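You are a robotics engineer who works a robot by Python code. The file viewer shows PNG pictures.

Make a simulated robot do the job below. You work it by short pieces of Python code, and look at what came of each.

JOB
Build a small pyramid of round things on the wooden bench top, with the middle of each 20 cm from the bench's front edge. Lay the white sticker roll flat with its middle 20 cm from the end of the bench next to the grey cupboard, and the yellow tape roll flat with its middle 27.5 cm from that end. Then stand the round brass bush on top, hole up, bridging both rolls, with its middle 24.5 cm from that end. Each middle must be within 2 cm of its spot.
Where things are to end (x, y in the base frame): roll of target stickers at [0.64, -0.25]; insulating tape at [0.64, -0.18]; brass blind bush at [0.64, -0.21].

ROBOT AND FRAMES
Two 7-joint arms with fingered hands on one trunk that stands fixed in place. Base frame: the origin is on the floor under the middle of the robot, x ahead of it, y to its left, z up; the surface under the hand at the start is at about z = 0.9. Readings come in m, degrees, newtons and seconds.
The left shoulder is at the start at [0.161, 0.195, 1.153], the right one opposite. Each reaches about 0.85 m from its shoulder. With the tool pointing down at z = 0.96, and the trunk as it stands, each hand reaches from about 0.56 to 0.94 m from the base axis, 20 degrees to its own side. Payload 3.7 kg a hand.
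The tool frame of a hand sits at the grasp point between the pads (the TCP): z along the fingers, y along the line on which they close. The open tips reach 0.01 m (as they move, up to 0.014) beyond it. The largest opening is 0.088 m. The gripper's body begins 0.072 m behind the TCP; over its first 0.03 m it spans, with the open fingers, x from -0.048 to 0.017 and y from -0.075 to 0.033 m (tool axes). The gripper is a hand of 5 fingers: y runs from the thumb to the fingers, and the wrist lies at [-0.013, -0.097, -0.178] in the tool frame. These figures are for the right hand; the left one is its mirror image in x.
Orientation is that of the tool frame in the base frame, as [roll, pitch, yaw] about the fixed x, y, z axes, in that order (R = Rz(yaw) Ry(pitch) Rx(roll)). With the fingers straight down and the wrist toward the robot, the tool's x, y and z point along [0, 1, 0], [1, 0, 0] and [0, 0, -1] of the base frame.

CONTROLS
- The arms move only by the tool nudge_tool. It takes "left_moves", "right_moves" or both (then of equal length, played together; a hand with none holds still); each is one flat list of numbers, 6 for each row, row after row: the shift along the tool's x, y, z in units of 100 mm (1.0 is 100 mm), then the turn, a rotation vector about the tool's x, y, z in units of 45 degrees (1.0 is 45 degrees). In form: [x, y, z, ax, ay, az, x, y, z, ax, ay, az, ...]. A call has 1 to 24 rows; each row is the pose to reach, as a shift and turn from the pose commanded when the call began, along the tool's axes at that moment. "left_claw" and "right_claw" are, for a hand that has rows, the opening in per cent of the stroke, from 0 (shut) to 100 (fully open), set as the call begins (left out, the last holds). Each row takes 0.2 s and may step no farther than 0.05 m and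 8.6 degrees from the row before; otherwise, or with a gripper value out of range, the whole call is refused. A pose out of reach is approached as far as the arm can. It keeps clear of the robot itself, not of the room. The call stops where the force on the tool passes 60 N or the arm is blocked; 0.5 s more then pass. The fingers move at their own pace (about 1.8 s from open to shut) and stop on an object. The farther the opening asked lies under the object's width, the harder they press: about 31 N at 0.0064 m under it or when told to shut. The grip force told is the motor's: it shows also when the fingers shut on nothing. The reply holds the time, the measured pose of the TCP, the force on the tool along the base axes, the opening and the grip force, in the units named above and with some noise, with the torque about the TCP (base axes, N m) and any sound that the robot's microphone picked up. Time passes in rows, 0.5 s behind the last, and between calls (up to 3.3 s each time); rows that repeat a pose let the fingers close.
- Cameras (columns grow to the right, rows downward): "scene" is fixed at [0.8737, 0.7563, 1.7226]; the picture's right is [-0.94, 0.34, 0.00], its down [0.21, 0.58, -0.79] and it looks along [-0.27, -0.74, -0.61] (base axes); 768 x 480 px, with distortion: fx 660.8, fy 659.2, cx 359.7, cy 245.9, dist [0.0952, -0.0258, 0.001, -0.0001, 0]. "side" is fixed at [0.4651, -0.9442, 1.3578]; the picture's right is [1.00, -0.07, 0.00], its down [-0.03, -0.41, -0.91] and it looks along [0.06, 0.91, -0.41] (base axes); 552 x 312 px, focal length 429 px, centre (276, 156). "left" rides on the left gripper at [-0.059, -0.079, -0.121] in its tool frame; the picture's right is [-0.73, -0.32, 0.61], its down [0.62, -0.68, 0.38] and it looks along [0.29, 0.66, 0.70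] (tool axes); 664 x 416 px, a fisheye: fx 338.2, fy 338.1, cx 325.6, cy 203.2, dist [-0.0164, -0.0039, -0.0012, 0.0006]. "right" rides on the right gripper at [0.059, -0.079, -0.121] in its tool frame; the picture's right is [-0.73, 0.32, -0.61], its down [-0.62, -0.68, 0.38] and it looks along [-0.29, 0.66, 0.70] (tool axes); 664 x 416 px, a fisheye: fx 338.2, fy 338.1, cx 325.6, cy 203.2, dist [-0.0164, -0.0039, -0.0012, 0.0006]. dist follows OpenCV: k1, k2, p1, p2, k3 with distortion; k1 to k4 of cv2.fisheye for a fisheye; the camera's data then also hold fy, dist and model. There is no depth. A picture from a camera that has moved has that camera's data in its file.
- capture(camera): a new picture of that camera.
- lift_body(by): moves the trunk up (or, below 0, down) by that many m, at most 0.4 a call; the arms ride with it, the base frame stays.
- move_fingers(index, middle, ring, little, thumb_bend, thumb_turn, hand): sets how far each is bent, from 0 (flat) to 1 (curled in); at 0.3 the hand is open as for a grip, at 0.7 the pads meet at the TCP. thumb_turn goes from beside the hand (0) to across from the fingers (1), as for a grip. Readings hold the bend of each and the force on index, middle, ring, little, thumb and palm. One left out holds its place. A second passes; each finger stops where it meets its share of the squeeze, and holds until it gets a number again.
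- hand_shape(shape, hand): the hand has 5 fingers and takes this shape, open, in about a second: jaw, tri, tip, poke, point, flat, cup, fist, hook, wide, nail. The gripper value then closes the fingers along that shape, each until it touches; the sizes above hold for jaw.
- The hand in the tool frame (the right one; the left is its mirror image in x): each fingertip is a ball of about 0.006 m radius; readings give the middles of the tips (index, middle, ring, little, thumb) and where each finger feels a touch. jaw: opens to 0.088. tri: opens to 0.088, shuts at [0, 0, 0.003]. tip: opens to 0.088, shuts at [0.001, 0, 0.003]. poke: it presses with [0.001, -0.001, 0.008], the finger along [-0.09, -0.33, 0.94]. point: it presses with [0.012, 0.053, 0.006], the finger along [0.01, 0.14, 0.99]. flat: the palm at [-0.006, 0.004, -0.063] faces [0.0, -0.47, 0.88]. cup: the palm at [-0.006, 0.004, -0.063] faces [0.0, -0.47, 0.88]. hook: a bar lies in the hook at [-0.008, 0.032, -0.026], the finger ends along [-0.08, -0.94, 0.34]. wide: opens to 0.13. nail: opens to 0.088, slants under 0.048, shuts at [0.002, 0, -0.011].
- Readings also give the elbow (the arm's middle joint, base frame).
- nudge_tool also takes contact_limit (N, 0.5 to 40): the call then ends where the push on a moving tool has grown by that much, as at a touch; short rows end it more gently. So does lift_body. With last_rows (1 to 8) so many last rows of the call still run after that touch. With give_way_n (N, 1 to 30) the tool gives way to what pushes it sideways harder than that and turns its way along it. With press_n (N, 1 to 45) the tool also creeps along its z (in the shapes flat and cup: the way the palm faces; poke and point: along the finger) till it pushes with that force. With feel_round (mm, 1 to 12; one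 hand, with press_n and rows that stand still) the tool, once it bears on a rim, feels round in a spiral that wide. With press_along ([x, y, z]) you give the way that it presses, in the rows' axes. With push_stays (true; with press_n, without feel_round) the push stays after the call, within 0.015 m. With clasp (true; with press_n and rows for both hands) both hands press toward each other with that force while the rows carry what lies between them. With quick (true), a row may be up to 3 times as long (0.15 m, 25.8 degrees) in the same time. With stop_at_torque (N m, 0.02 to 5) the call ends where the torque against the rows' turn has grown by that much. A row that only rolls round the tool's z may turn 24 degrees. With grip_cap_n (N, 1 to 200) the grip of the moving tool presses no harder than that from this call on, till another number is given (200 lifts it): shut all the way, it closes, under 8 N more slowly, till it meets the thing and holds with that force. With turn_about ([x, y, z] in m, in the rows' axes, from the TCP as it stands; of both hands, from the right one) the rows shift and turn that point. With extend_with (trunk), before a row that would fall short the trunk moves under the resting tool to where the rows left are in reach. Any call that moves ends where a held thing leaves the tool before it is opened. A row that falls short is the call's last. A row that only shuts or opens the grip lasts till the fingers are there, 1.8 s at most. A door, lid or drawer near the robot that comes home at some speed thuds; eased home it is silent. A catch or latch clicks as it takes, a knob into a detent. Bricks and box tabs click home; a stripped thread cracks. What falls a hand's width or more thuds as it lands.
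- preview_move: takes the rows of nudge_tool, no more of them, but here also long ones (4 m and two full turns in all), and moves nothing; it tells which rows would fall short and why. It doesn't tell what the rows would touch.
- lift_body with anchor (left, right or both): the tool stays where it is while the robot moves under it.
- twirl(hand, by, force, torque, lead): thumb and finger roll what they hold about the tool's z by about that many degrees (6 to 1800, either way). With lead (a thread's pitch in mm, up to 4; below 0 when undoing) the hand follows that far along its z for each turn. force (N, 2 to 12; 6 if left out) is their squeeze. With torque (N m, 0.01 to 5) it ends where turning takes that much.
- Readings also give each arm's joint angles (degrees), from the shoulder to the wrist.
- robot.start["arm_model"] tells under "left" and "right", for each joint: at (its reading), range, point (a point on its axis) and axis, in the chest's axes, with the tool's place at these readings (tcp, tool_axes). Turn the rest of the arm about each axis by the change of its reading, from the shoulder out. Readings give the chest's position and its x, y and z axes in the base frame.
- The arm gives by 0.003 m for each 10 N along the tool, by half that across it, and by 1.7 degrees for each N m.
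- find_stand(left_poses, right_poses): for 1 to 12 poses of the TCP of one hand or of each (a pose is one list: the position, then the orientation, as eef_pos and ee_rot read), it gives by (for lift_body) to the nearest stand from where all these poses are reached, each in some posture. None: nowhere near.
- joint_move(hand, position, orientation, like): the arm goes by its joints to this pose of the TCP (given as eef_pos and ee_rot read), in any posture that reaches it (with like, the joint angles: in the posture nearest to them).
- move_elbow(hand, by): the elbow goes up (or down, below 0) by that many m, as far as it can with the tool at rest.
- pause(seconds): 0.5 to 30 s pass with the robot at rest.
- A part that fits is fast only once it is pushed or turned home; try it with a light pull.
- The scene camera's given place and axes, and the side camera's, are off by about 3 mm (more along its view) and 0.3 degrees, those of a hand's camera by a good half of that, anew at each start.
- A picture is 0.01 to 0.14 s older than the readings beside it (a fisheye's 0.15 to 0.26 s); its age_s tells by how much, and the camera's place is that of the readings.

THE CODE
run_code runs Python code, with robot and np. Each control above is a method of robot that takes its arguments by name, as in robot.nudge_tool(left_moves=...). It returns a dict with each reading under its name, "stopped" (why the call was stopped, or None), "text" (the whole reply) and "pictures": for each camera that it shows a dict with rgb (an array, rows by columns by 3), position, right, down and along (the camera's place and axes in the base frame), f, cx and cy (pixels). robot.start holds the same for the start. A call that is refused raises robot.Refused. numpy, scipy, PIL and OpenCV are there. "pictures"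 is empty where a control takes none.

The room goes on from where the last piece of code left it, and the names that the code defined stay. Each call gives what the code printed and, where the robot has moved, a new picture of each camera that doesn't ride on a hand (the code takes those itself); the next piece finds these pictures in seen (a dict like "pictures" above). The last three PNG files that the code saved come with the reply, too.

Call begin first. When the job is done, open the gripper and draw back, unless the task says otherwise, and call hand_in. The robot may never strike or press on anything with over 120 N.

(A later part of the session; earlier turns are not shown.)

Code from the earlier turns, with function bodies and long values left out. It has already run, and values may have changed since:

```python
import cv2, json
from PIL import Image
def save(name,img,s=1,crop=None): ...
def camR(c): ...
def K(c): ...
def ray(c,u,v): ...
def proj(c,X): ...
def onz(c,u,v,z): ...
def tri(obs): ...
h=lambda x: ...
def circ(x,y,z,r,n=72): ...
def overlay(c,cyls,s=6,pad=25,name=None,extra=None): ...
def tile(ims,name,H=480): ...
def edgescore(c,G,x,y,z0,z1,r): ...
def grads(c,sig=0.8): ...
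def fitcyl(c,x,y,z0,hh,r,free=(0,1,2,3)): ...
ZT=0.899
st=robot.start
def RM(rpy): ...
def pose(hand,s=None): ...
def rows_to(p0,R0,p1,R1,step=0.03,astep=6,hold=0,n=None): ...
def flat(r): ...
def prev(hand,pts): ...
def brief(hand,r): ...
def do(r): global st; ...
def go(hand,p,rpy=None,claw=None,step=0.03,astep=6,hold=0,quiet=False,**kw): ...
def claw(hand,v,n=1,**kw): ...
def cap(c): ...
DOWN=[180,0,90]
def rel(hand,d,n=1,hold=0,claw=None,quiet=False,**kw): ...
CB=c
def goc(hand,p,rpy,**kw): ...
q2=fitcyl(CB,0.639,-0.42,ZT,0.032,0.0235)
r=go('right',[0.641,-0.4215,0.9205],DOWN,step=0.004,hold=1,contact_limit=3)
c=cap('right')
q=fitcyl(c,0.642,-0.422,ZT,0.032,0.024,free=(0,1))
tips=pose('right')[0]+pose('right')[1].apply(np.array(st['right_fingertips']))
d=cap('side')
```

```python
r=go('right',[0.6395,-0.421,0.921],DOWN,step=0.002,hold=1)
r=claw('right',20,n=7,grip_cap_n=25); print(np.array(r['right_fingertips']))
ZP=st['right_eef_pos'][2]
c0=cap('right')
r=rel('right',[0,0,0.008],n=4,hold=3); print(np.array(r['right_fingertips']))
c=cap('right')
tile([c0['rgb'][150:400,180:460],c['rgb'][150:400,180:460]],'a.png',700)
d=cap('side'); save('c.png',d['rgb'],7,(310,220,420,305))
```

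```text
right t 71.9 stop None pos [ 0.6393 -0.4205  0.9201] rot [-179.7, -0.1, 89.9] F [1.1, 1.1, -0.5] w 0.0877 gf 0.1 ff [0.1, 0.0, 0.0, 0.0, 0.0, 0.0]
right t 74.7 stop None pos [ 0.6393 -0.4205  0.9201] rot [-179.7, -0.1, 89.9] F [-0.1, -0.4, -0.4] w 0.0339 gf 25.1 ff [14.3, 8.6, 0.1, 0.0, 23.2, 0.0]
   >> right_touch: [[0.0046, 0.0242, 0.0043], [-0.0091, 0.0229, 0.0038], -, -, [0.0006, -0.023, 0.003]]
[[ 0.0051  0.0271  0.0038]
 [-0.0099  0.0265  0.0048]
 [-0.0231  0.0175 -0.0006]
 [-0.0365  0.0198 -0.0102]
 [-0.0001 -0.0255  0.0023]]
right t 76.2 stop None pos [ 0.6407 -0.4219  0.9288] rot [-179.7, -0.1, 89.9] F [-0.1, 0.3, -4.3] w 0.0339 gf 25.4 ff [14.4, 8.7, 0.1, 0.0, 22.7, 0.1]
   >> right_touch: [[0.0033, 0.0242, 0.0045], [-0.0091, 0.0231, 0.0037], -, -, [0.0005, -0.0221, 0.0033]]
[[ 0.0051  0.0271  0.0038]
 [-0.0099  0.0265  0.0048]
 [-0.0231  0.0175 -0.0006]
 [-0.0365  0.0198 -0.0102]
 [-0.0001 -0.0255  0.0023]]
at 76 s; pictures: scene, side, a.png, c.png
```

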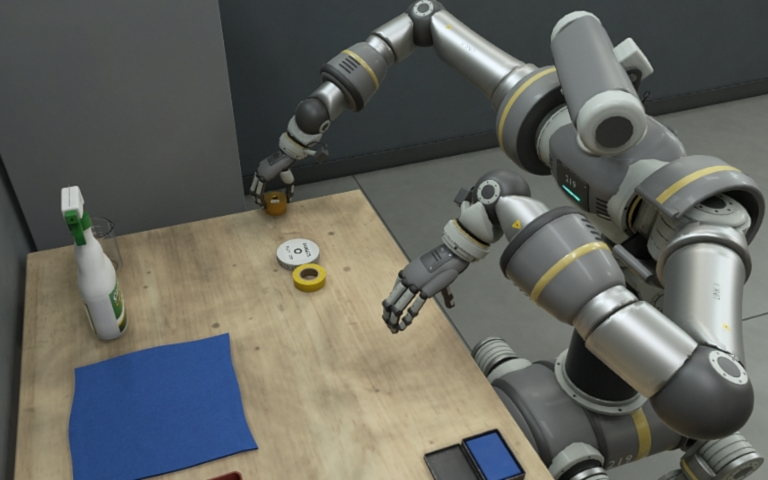

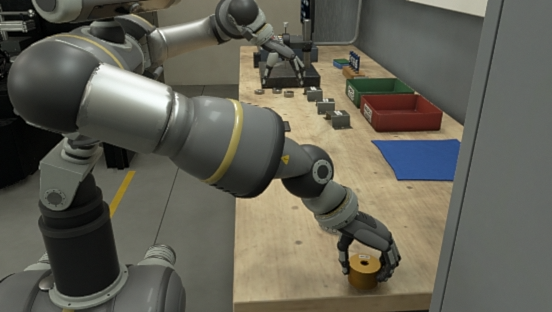

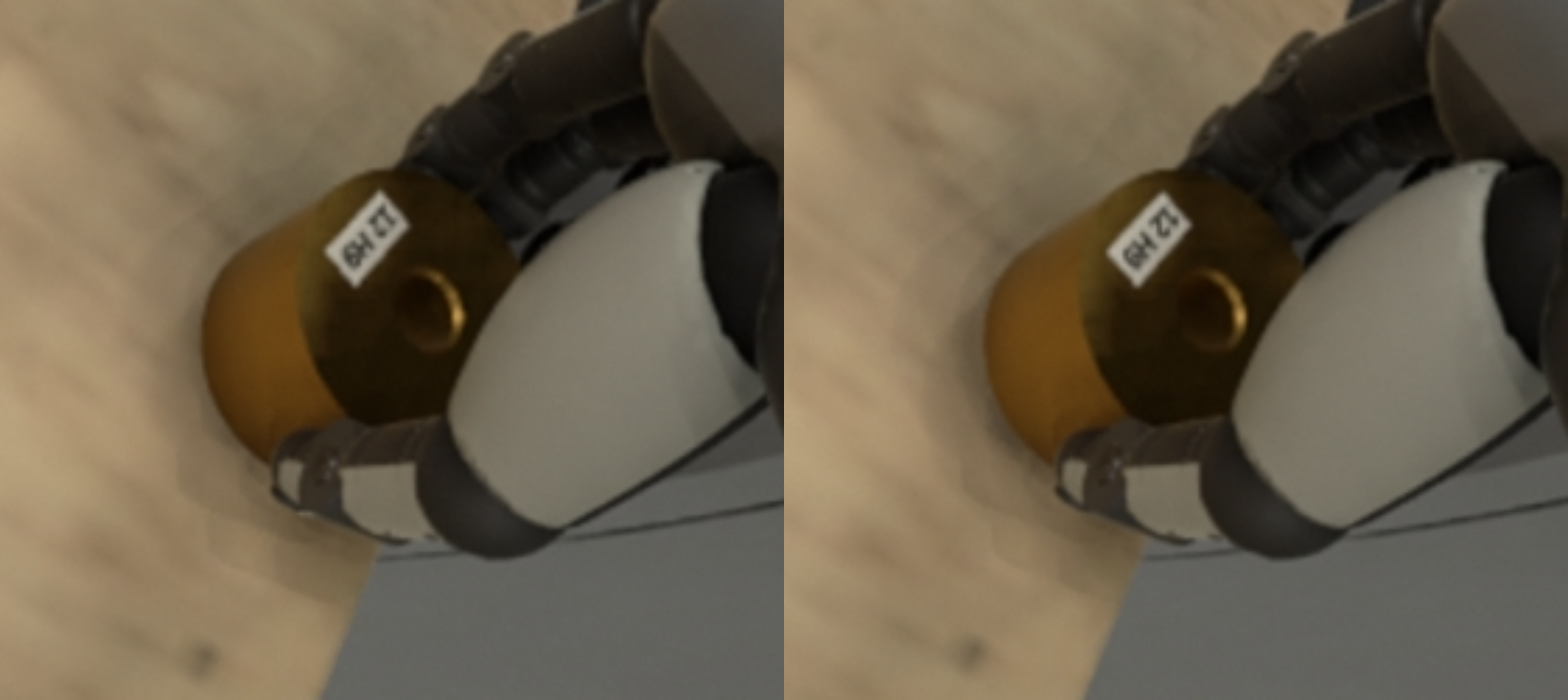

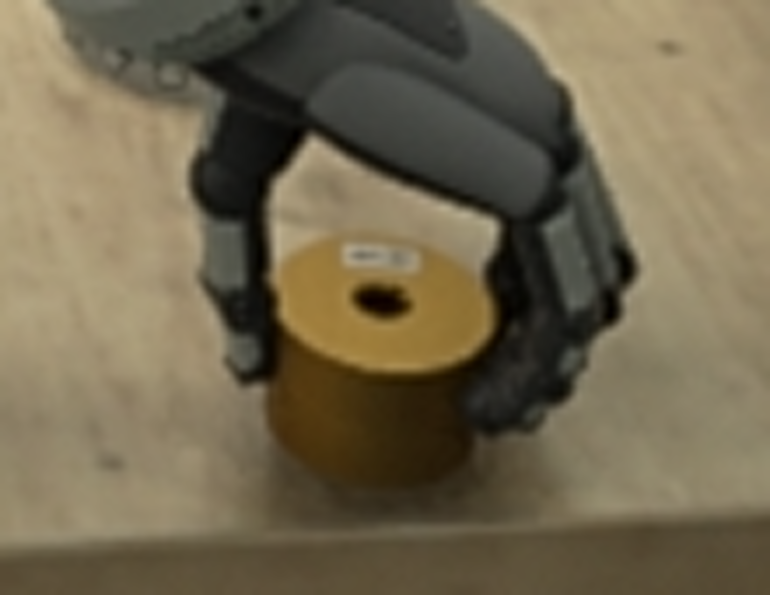

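```python
r=go('right',[0.639,-0.38,0.955],DOWN,step=0.01,hold=0)
if not r['stopped']:
    r=goc('right',[0.6385,-0.211,0.955],DOWN,step=0.012,hold=1)
c=cap('right'); save('a.png',c['rgb'],2)
z=st['right_eef_pos'][2]-ZP+ZT
b=fitcyl(c,st['right_eef_pos'][0],st['right_eef_pos'][1],z,0.032,0.024,free=(0,1)); print('bush',b)
q=fitcyl(c,0.638,-0.177,ZT,0.019,0.031,free=(0,1)); print('tape',q)
p=np.array([0.6387,-0.2524,0.0172,0.042])
overlay(c,[(q[0],q[1],ZT,ZT+q[2],q[3]),(p[0],p[1],ZT,ZT+p[2],p[3]),(b[0],b[1],z,z+b[2],b[3])],s=4,pad=20,name='b.png')
```

```text
right t 77.7 stop None pos [ 0.6376 -0.3782  0.9544] rot [-179.6, -0.1, 89.9] F [-0.1, 0.1, -4.1] w 0.0339 gf 24.7 ff [14.4, 9.6, 0.3, 0.0, 23.7, 0.1]
   >> right_touch: [[0.0033, 0.0246, 0.0033], [-0.0087, 0.0234, 0.004], [-0.0185, 0.0148, 0.0006], -, [-0.0017, -0.0228, 0.0036]]
right t 81.2 stop None pos [ 0.6389 -0.2086  0.9553] rot [179.9, 0.0, 89.9] F [-0.3, -0.4, -4.9] w 0.0333 gf 25.3 ff [15.3, 9.9, 0.0, 0.0, 23.7, 0.0]
   >> right_touch: [[0.0048, 0.0239, 0.0039], [-0.0071, 0.0229, 0.0038], -, -, [0.0009, -0.0225, 0.003]]
bush [ 0.6402 -0.2089  0.032   0.024 ]
tape [ 0.6396 -0.1736  0.019   0.031 ]
at 81 s; pictures: scene, side, a.png, b.png
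```

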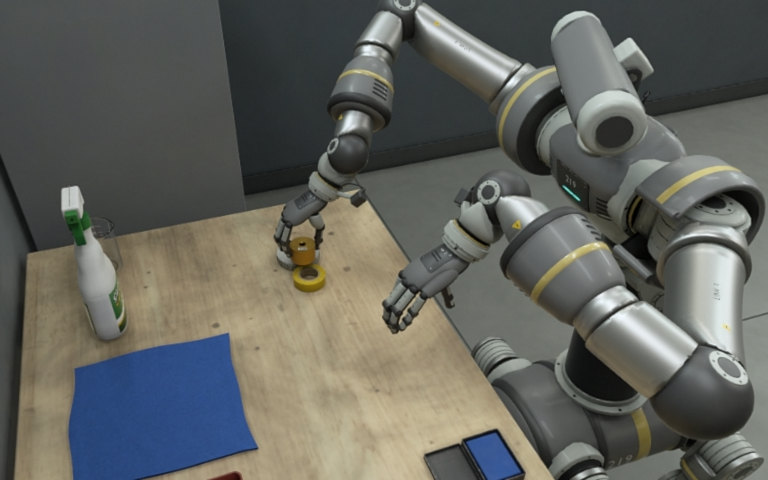

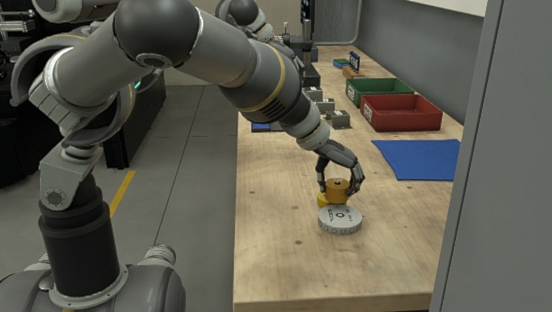

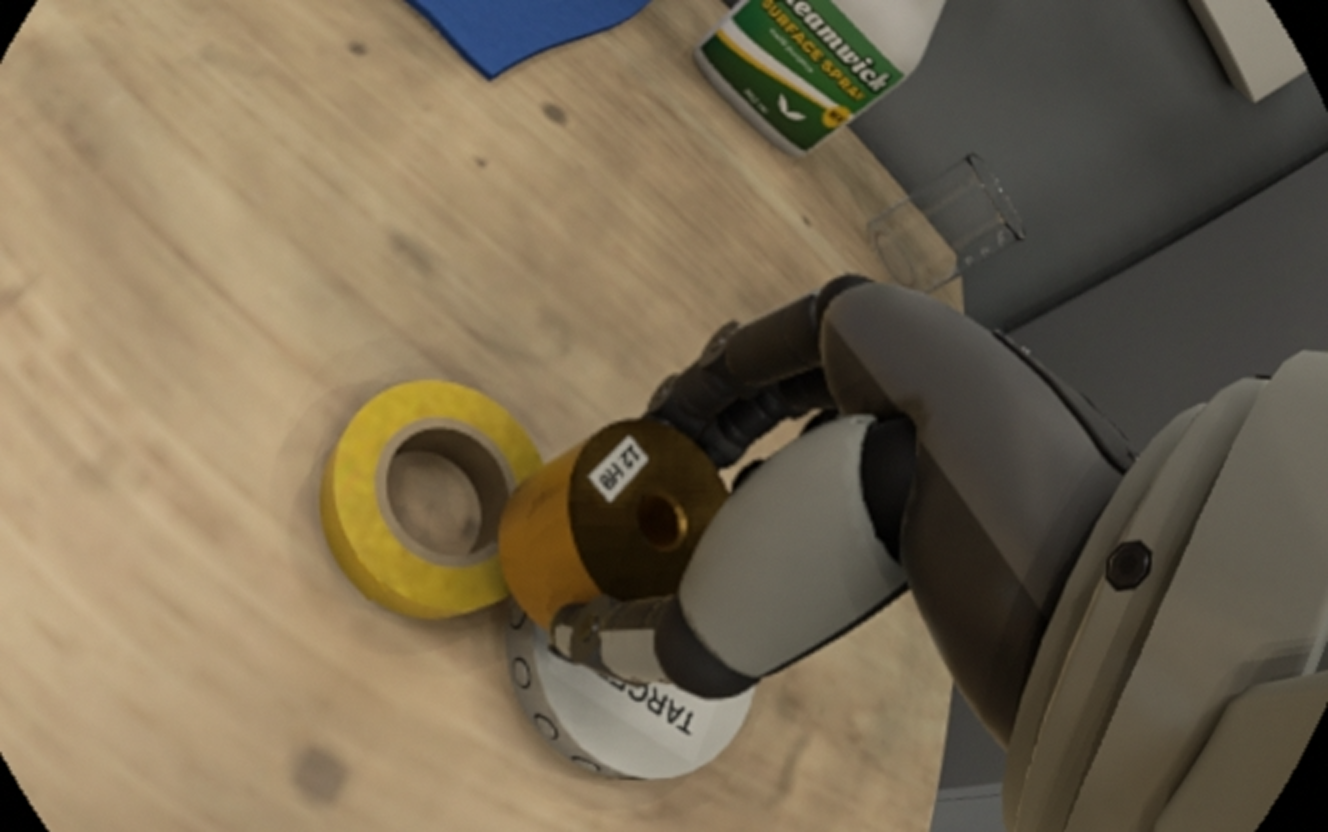

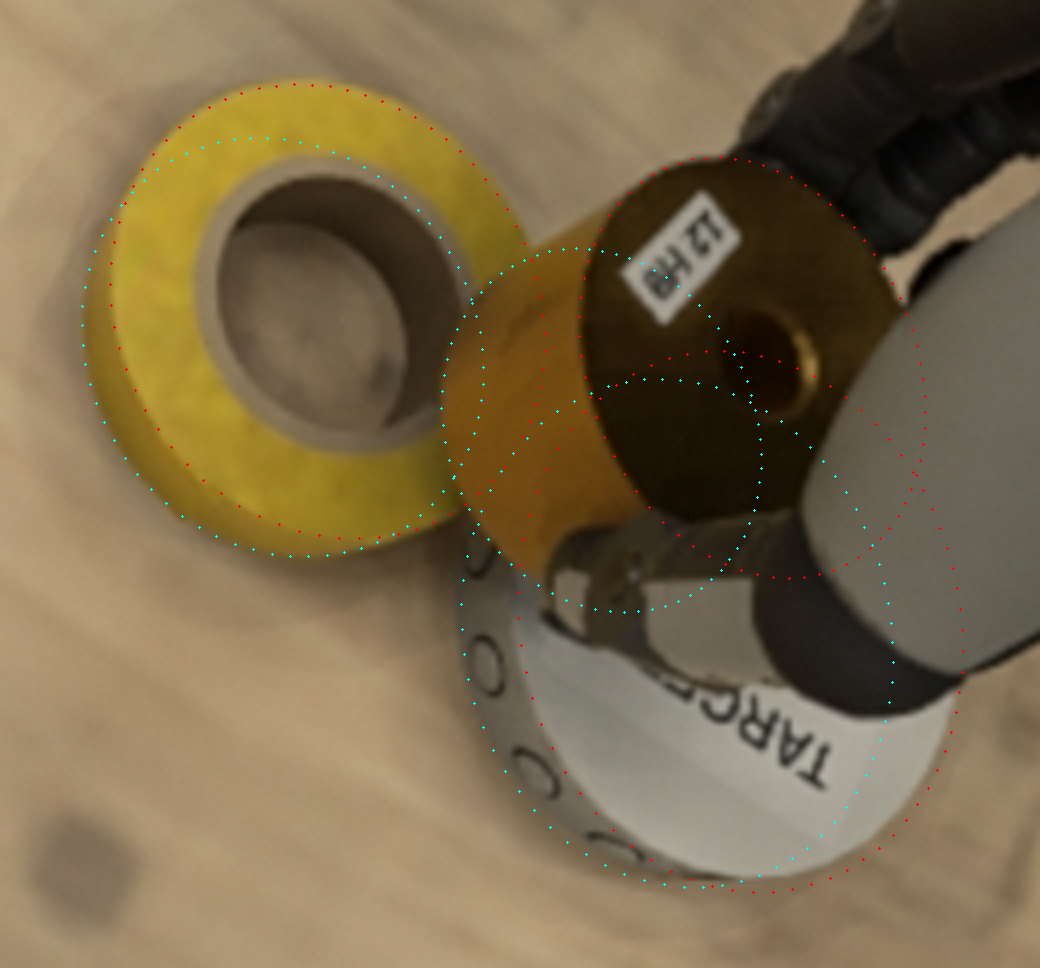

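```python
r=rel('right',[-0.0005,0,-0.010],n=4,hold=1)
r=rel('right',[0,0,-0.012],n=12,contact_limit=3)
r=do(robot.pause(seconds=0.6)); brief('right',r); print(r['right_ft_torque'])
c=cap('right'); save('a.png',c['rgb'],2)
z=st['right_eef_pos'][2]-ZP+ZT
b=fitcyl(c,st['right_eef_pos'][0],st['right_eef_pos'][1],z,0.032,0.024,free=(0,1)); print('bush',b,z)
q=fitcyl(c,0.639,-0.175,ZT,0.019,0.031,free=(0,1)); print('tape',q)
d=cap('side'); save('c.png',d['rgb'],8,(295,160,390,245))
```

```text
right t 82.4 stop None pos [ 0.6361 -0.2107  0.9447] rot [179.9, 0.0, 89.9] F [0.3, 0.6, -4.3] w 0.0333 gf 24.8 ff [15.3, 10.2, 0.0, 0.0, 23.8, 0.0]
   >> right_touch: [[0.0049, 0.0231, 0.0041], [-0.0068, 0.0228, 0.004], -, -, [0.0011, -0.0228, 0.0031]]
right t 84.6 stop stopped in row 8 (right hand): the force on the tool changed by as much as was asked; the commanded pose now lies on the row's line, as far along as the tool got pos [ 0.6389 -0.211   0.9392] rot [179.9, 0.0, 89.9] F [0.1, -0.3, -4.1] w 0.0333 gf 25.3 ff [14.8, 11.3, 0.3, 0.2, 24.4, 0.1]
   >> right_touch: [[0.0053, 0.0244, 0.0039], [-0.0074, 0.0236, 0.0034], -, -, [-0.0008, -0.023, 0.0019]]
right t 85.2 stop None pos [ 0.639  -0.2111  0.9393] rot [179.9, 0.0, 89.9] F [-0.4, -0.4, -2.2] w 0.0331 gf 24.5 ff [14.7, 10.9, 0.1, 0.0, 23.9, 0.0]
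   >> right_touch: [[0.0048, 0.0243, 0.0042], [-0.0067, 0.0233, 0.0037], -, -, [-0.0004, -0.0226, 0.0025]]
[0.01, -0.01, -0.02]
bush [ 0.6387 -0.2116  0.032   0.024 ] 0.9182
tape [ 0.6381 -0.1759  0.019   0.031 ]
at 85 s; pictures: scene, side, a.png, c.png
```

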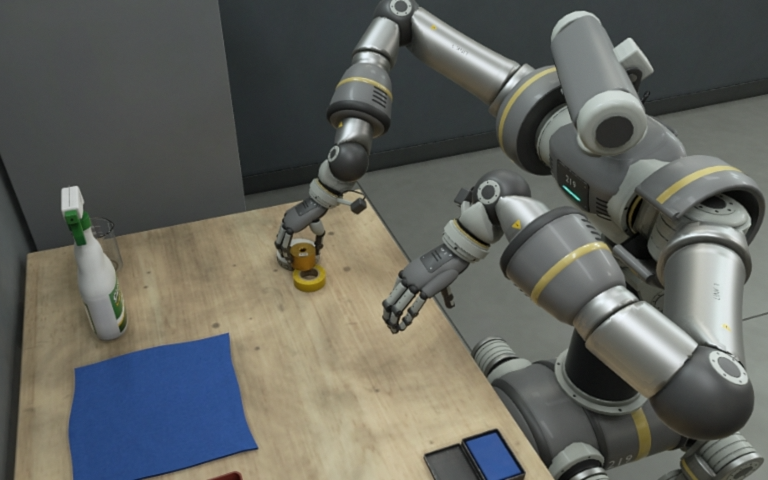

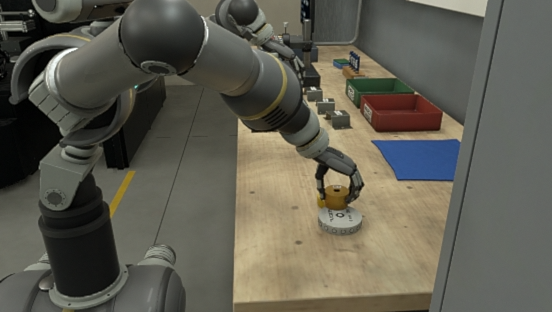

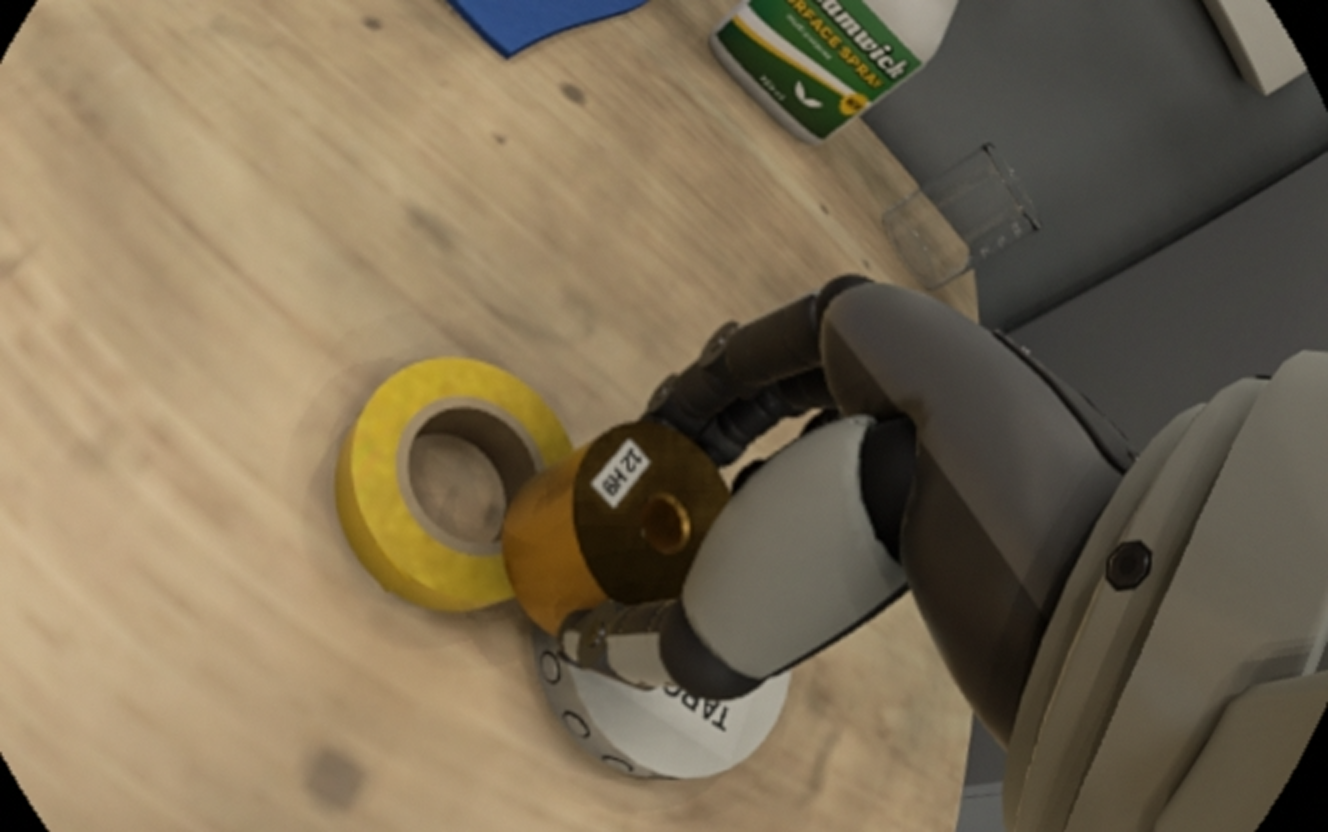

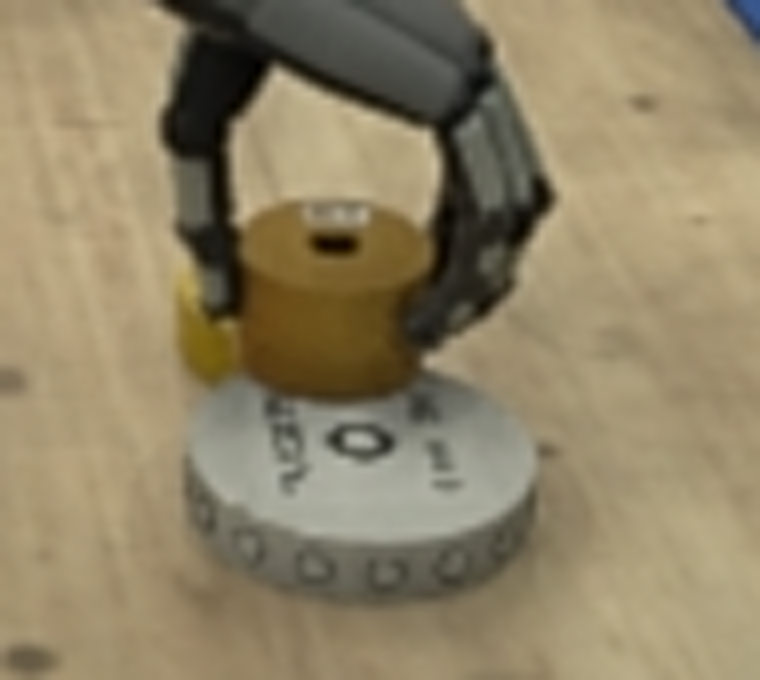

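```python
for i in range(3):
    r=do(robot.nudge_tool(right_moves=flat([[0,0,0.006,0,0,0]]*3)))
    r=do(robot.pause(seconds=0.5)); brief('right',r)
    if r['right_force'][2]>-0.7: break
r=claw('right',52,n=4)
r=claw('right',85,n=4)
c=cap('right'); save('a.png',c['rgb'],2)
d=cap('side'); save('c.png',d['rgb'],8,(295,160,390,245))
```

```text
right t 86.7 stop None pos [ 0.6386 -0.2111  0.9391] rot [179.9, 0.0, 89.9] F [0.6, -0.4, -2.9] w 0.0332 gf 24.8 ff [15.6, 10.8, 0.1, 0.1, 23.7, 0.0]
   >> right_touch: [[0.005, 0.0241, 0.0039], [-0.0069, 0.0232, 0.0038], -, -, [0.001, -0.0233, 0.0032]]
right t 87.9 stop None pos [ 0.6385 -0.2112  0.9391] rot [179.9, 0.0, 89.9] F [0.5, -0.8, -2.8] w 0.0332 gf 24.9 ff [15.5, 10.7, 0.0, 0.1, 23.8, 0.1]
   >> right_touch: [[0.0048, 0.0242, 0.0038], [-0.0071, 0.0233, 0.0035], -, -, [0.0016, -0.023, 0.0033]]
right t 89.1 stop None pos [ 0.6387 -0.2112  0.9388] rot [179.9, 0.0, 89.9] F [0.2, 0.6, -1.0] w 0.0332 gf 25.1 ff [15.4, 10.8, 0.1, 0.0, 24.1, 0.1]
   >> right_touch: [[0.0037, 0.0237, 0.0045], [-0.0069, 0.0229, 0.0045], -, -, [0.0014, -0.0229, 0.0022]]
right t 91.1 stop None pos [ 0.6387 -0.2113  0.9389] rot [179.9, 0.0, 89.9] F [0.3, 0.0, -0.3] w 0.047 gf 0.2 ff [0.2, 0.0, 0.0, 0.0, 0.0, 0.1]
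right t 92.7 stop None pos [ 0.6387 -0.2113  0.9389] rot [179.9, 0.0, 89.9] F [1.1, 0.2, -0.2] w 0.0758 gf 0.0 ff [0.1, 0.0, 0.0, 0.0, 0.0, 0.0]
at 93 s; pictures: scene, side, a.png, c.png
```

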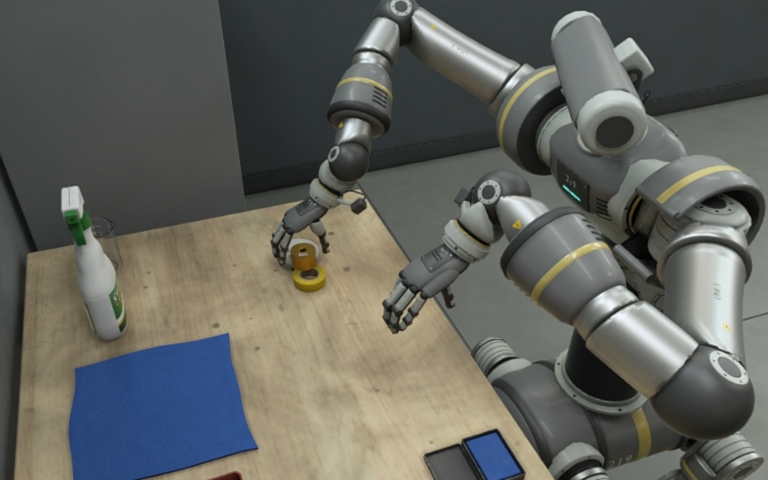

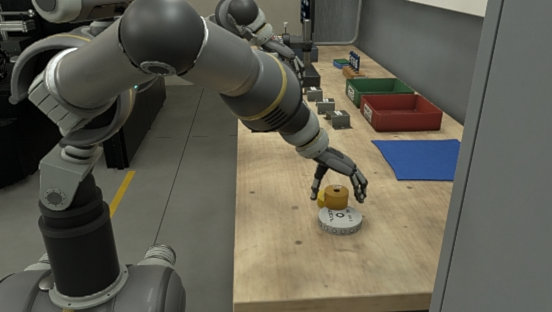

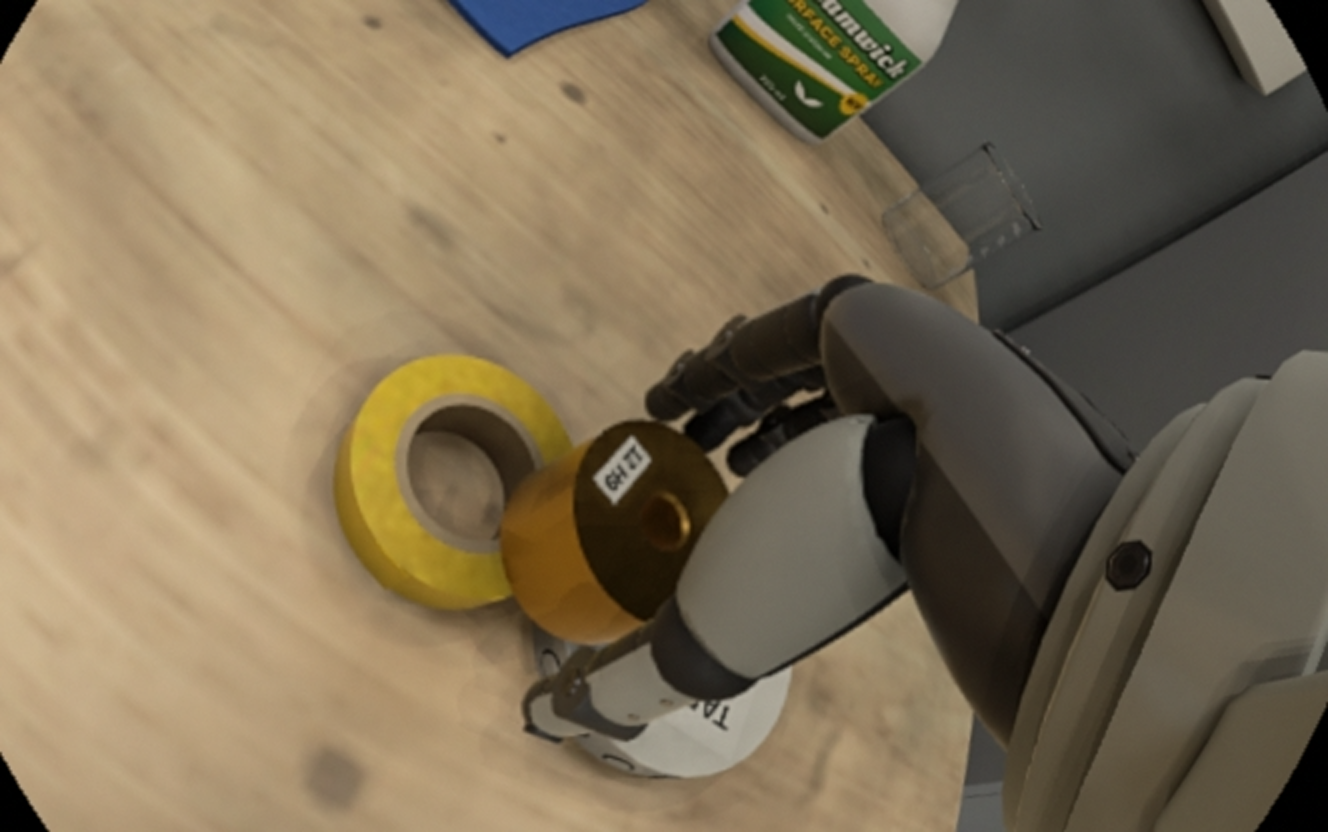

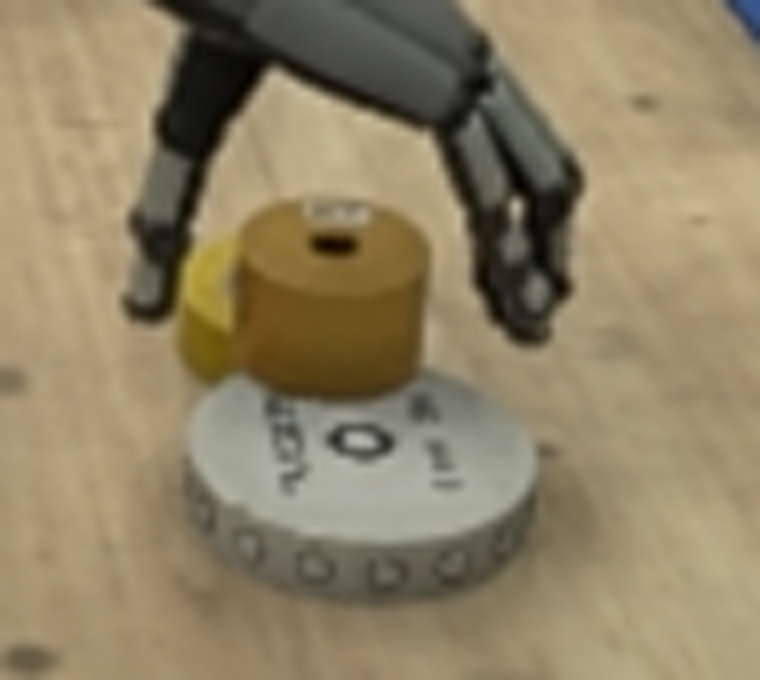

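```python
r=rel('right',[0,0,0.07],n=8,hold=0)
r=go('right',[0.54,-0.27,1.0],DOWN,step=0.02)
r=go('right',[0.53,-0.28,0.94],DOWN,step=0.015,hold=1)
c=cap('right'); CF=c; save('a.png',c['rgb'],2)
p=fitcyl(c,0.639,-0.252,ZT,0.0172,0.042,free=(0,1,2)); print('white',p)
q=fitcyl(c,0.638,-0.177,ZT,0.019,0.031,free=(0,1,2)); print('tape',q)
b=fitcyl(c,0.639,-0.212,0.918,0.032,0.024,free=(0,1)); print('bush',b)
overlay(c,[(q[0],q[1],ZT,ZT+q[2],q[3]),(p[0],p[1],ZT,ZT+p[2],p[3]),(b[0],b[1],0.918,0.95,b[3])],s=6,pad=20,name='b.png')
```

```text
right t 94.7 stop None pos [ 0.6377 -0.2107  1.0068] rot [179.9, 0.0, 89.9] F [-0.1, -0.7, 0.4] w 0.0758 gf 0.1 ff [0.1, 0.1, 0.0, 0.0, 0.0, 0.1]
right t 96.3 stop None pos [ 0.54   -0.2721  1.0003] rot [179.8, 0.0, 90.0] F [0.3, -0.4, 0.2] w 0.0758 gf 0.1 ff [0.0, 0.0, 0.0, 0.0, 0.0, 0.0]
right t 97.7 stop None pos [ 0.5288 -0.2788  0.9418] rot [179.9, 0.0, 89.9] F [-0.2, 0.4, 0.1] w 0.0758 gf 0.0 ff [0.0, 0.0, 0.0, 0.0, 0.1, 0.0]
white [ 0.6377 -0.2494  0.0162  0.042 ]
tape [ 0.636  -0.1765  0.0183  0.031 ]
bush [ 0.6343 -0.2113  0.032   0.024 ]
at 98 s; pictures: scene, side, a.png, b.png
```

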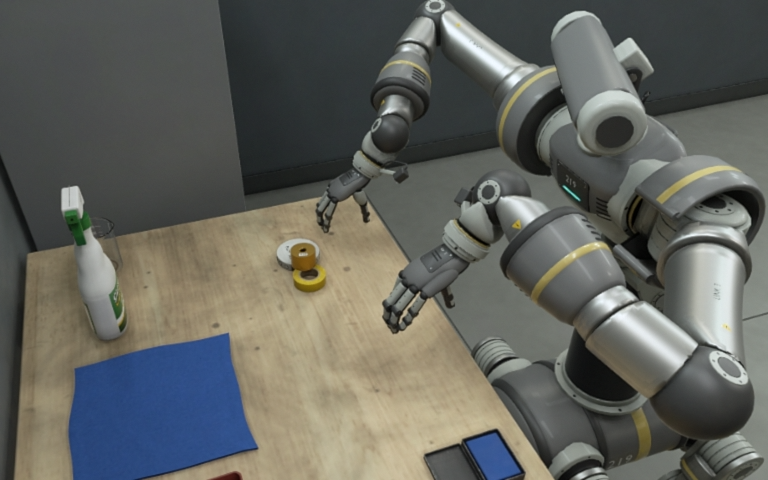

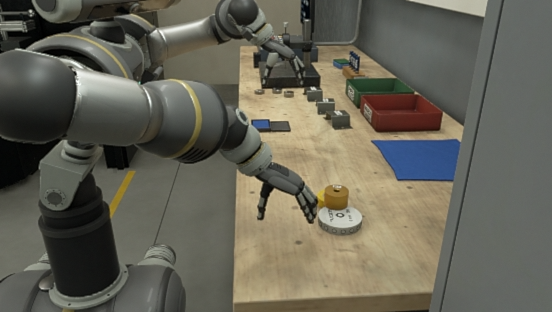

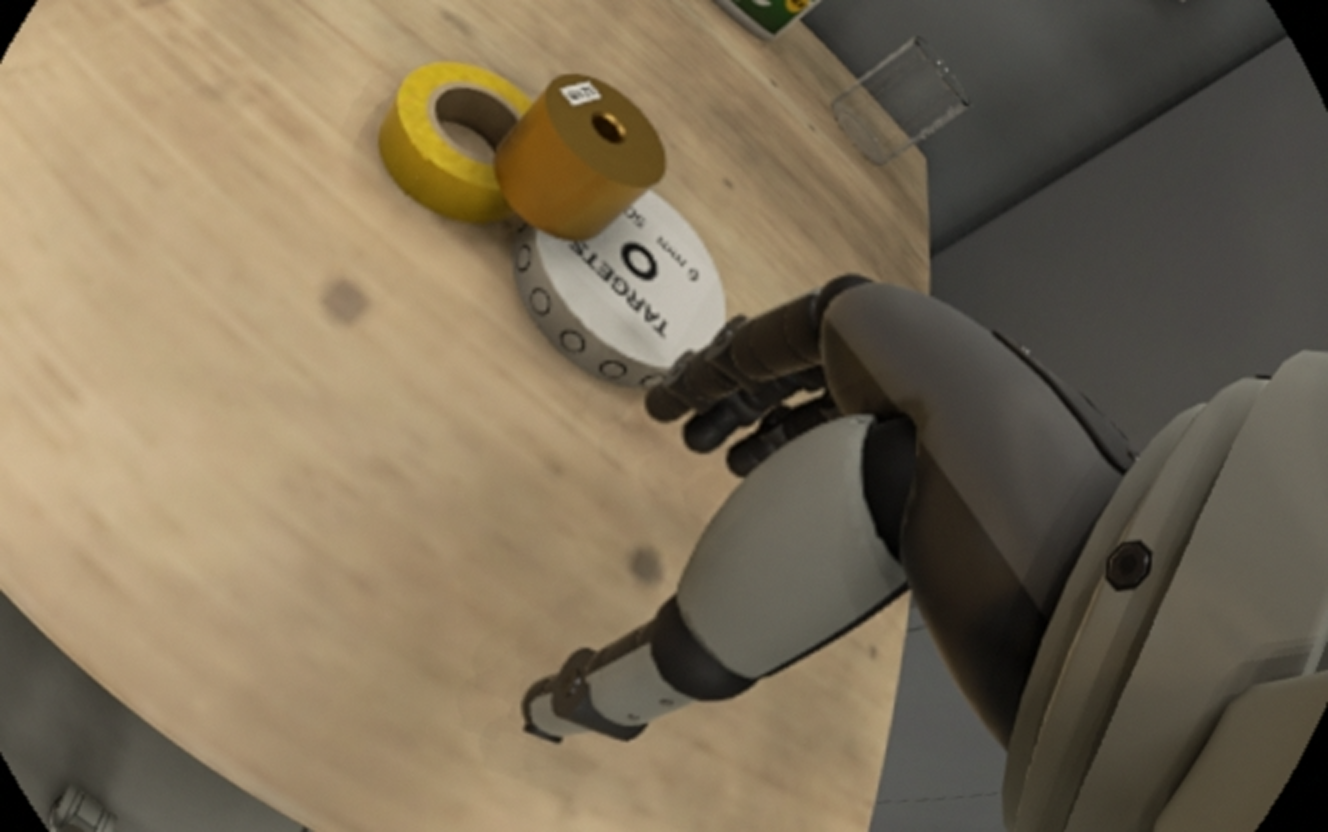

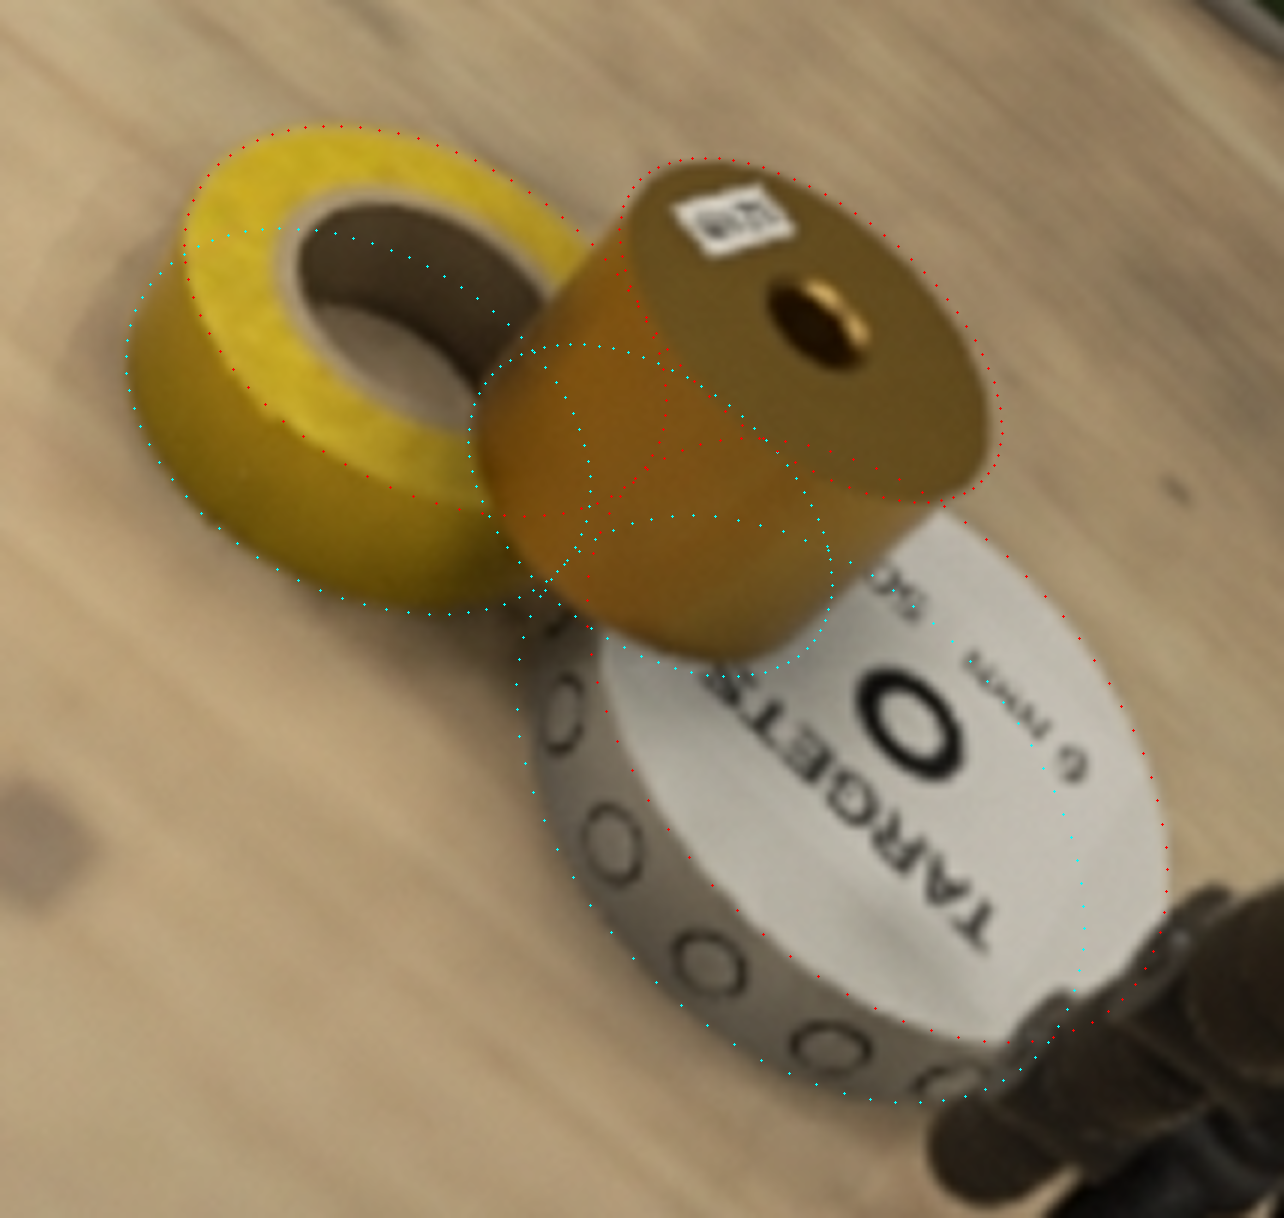

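```python
r=go('right',[0.51,-0.30,1.06],DOWN,step=0.02,claw=100,hold=1)
r=do(robot.pause(seconds=3))
c=cap('right')
p=fitcyl(c,0.639,-0.252,ZT,0.0172,0.042,free=(0,1)); print('white',p)
q=fitcyl(c,0.638,-0.177,ZT,0.019,0.031,free=(0,1)); print('tape',q)
b=fitcyl(c,0.639,-0.212,0.918,0.032,0.024,free=(0,1)); print('bush',b)
im=cv2.resize(c['rgb'],None,fx=2,fy=2,interpolation=cv2.INTER_CUBIC)
E=[[0.44,y,ZT] for y in np.arange(-0.452,0,0.02)]+[[x,-0.452,ZT] for x in np.arange(0.44,1.13,0.02)]
for u in proj(c,E): cv2.circle(im,(int(u[0]*2+1),int(u[1]*2+1)),2,(255,0,0),-1)
Image.fromarray(im).save('a.png')
overlay(c,[(q[0],q[1],ZT,ZT+q[2],q[3]),(p[0],p[1],ZT,ZT+p[2],p[3]),(b[0],b[1],0.918,0.95,b[3])],s=7,pad=15,name='b.png')
r=go('right',[0.49,-0.34,1.15],DOWN,step=0.02)
r=claw('left',100,n=2)
s=cap('scene'); d=cap('side')
tile([cv2.resize(s['rgb'][220:305,255:350],None,fx=7,fy=7,interpolation=cv2.INTER_CUBIC),cv2.resize(d['rgb'][165:245,295:385],None,fx=7,fy=7,interpolation=cv2.INTER_CUBIC)],'c.png',600)
```

```text
right t 99.5 stop None pos [ 0.5109 -0.2984  1.0576] rot [-179.6, -0.2, 90.4] F [-0.2, -0.7, 0.1] w 0.0823 gf 0.1 ff [0.1, 0.1, 0.0, 0.1, 0.1, 0.1]
white [ 0.6411 -0.2524  0.0172  0.042 ]
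tape [ 0.6398 -0.1756  0.019   0.031 ]
bush [ 0.6407 -0.2117  0.032   0.024 ]
right t 104.1 stop None pos [ 0.4902 -0.3385  1.1508] rot [179.8, 0.1, 89.9] F [0.2, -0.2, 0.4] w 0.0823 gf 0.0 ff [0.0, 0.0, 0.0, 0.0, 0.1, 0.0]
left t 109.4 stop None pos [0.5602 0.1401 1.0794] rot [-180.0, -0.1, 89.9] F [-0.4, -0.1, -0.4] w 0.0809 gf 0.1 ff [0.1, 0.0, 0.0, 0.0, 0.1, 0.1]
at 110 s; pictures: scene, side, a.png, b.png, c.png
```

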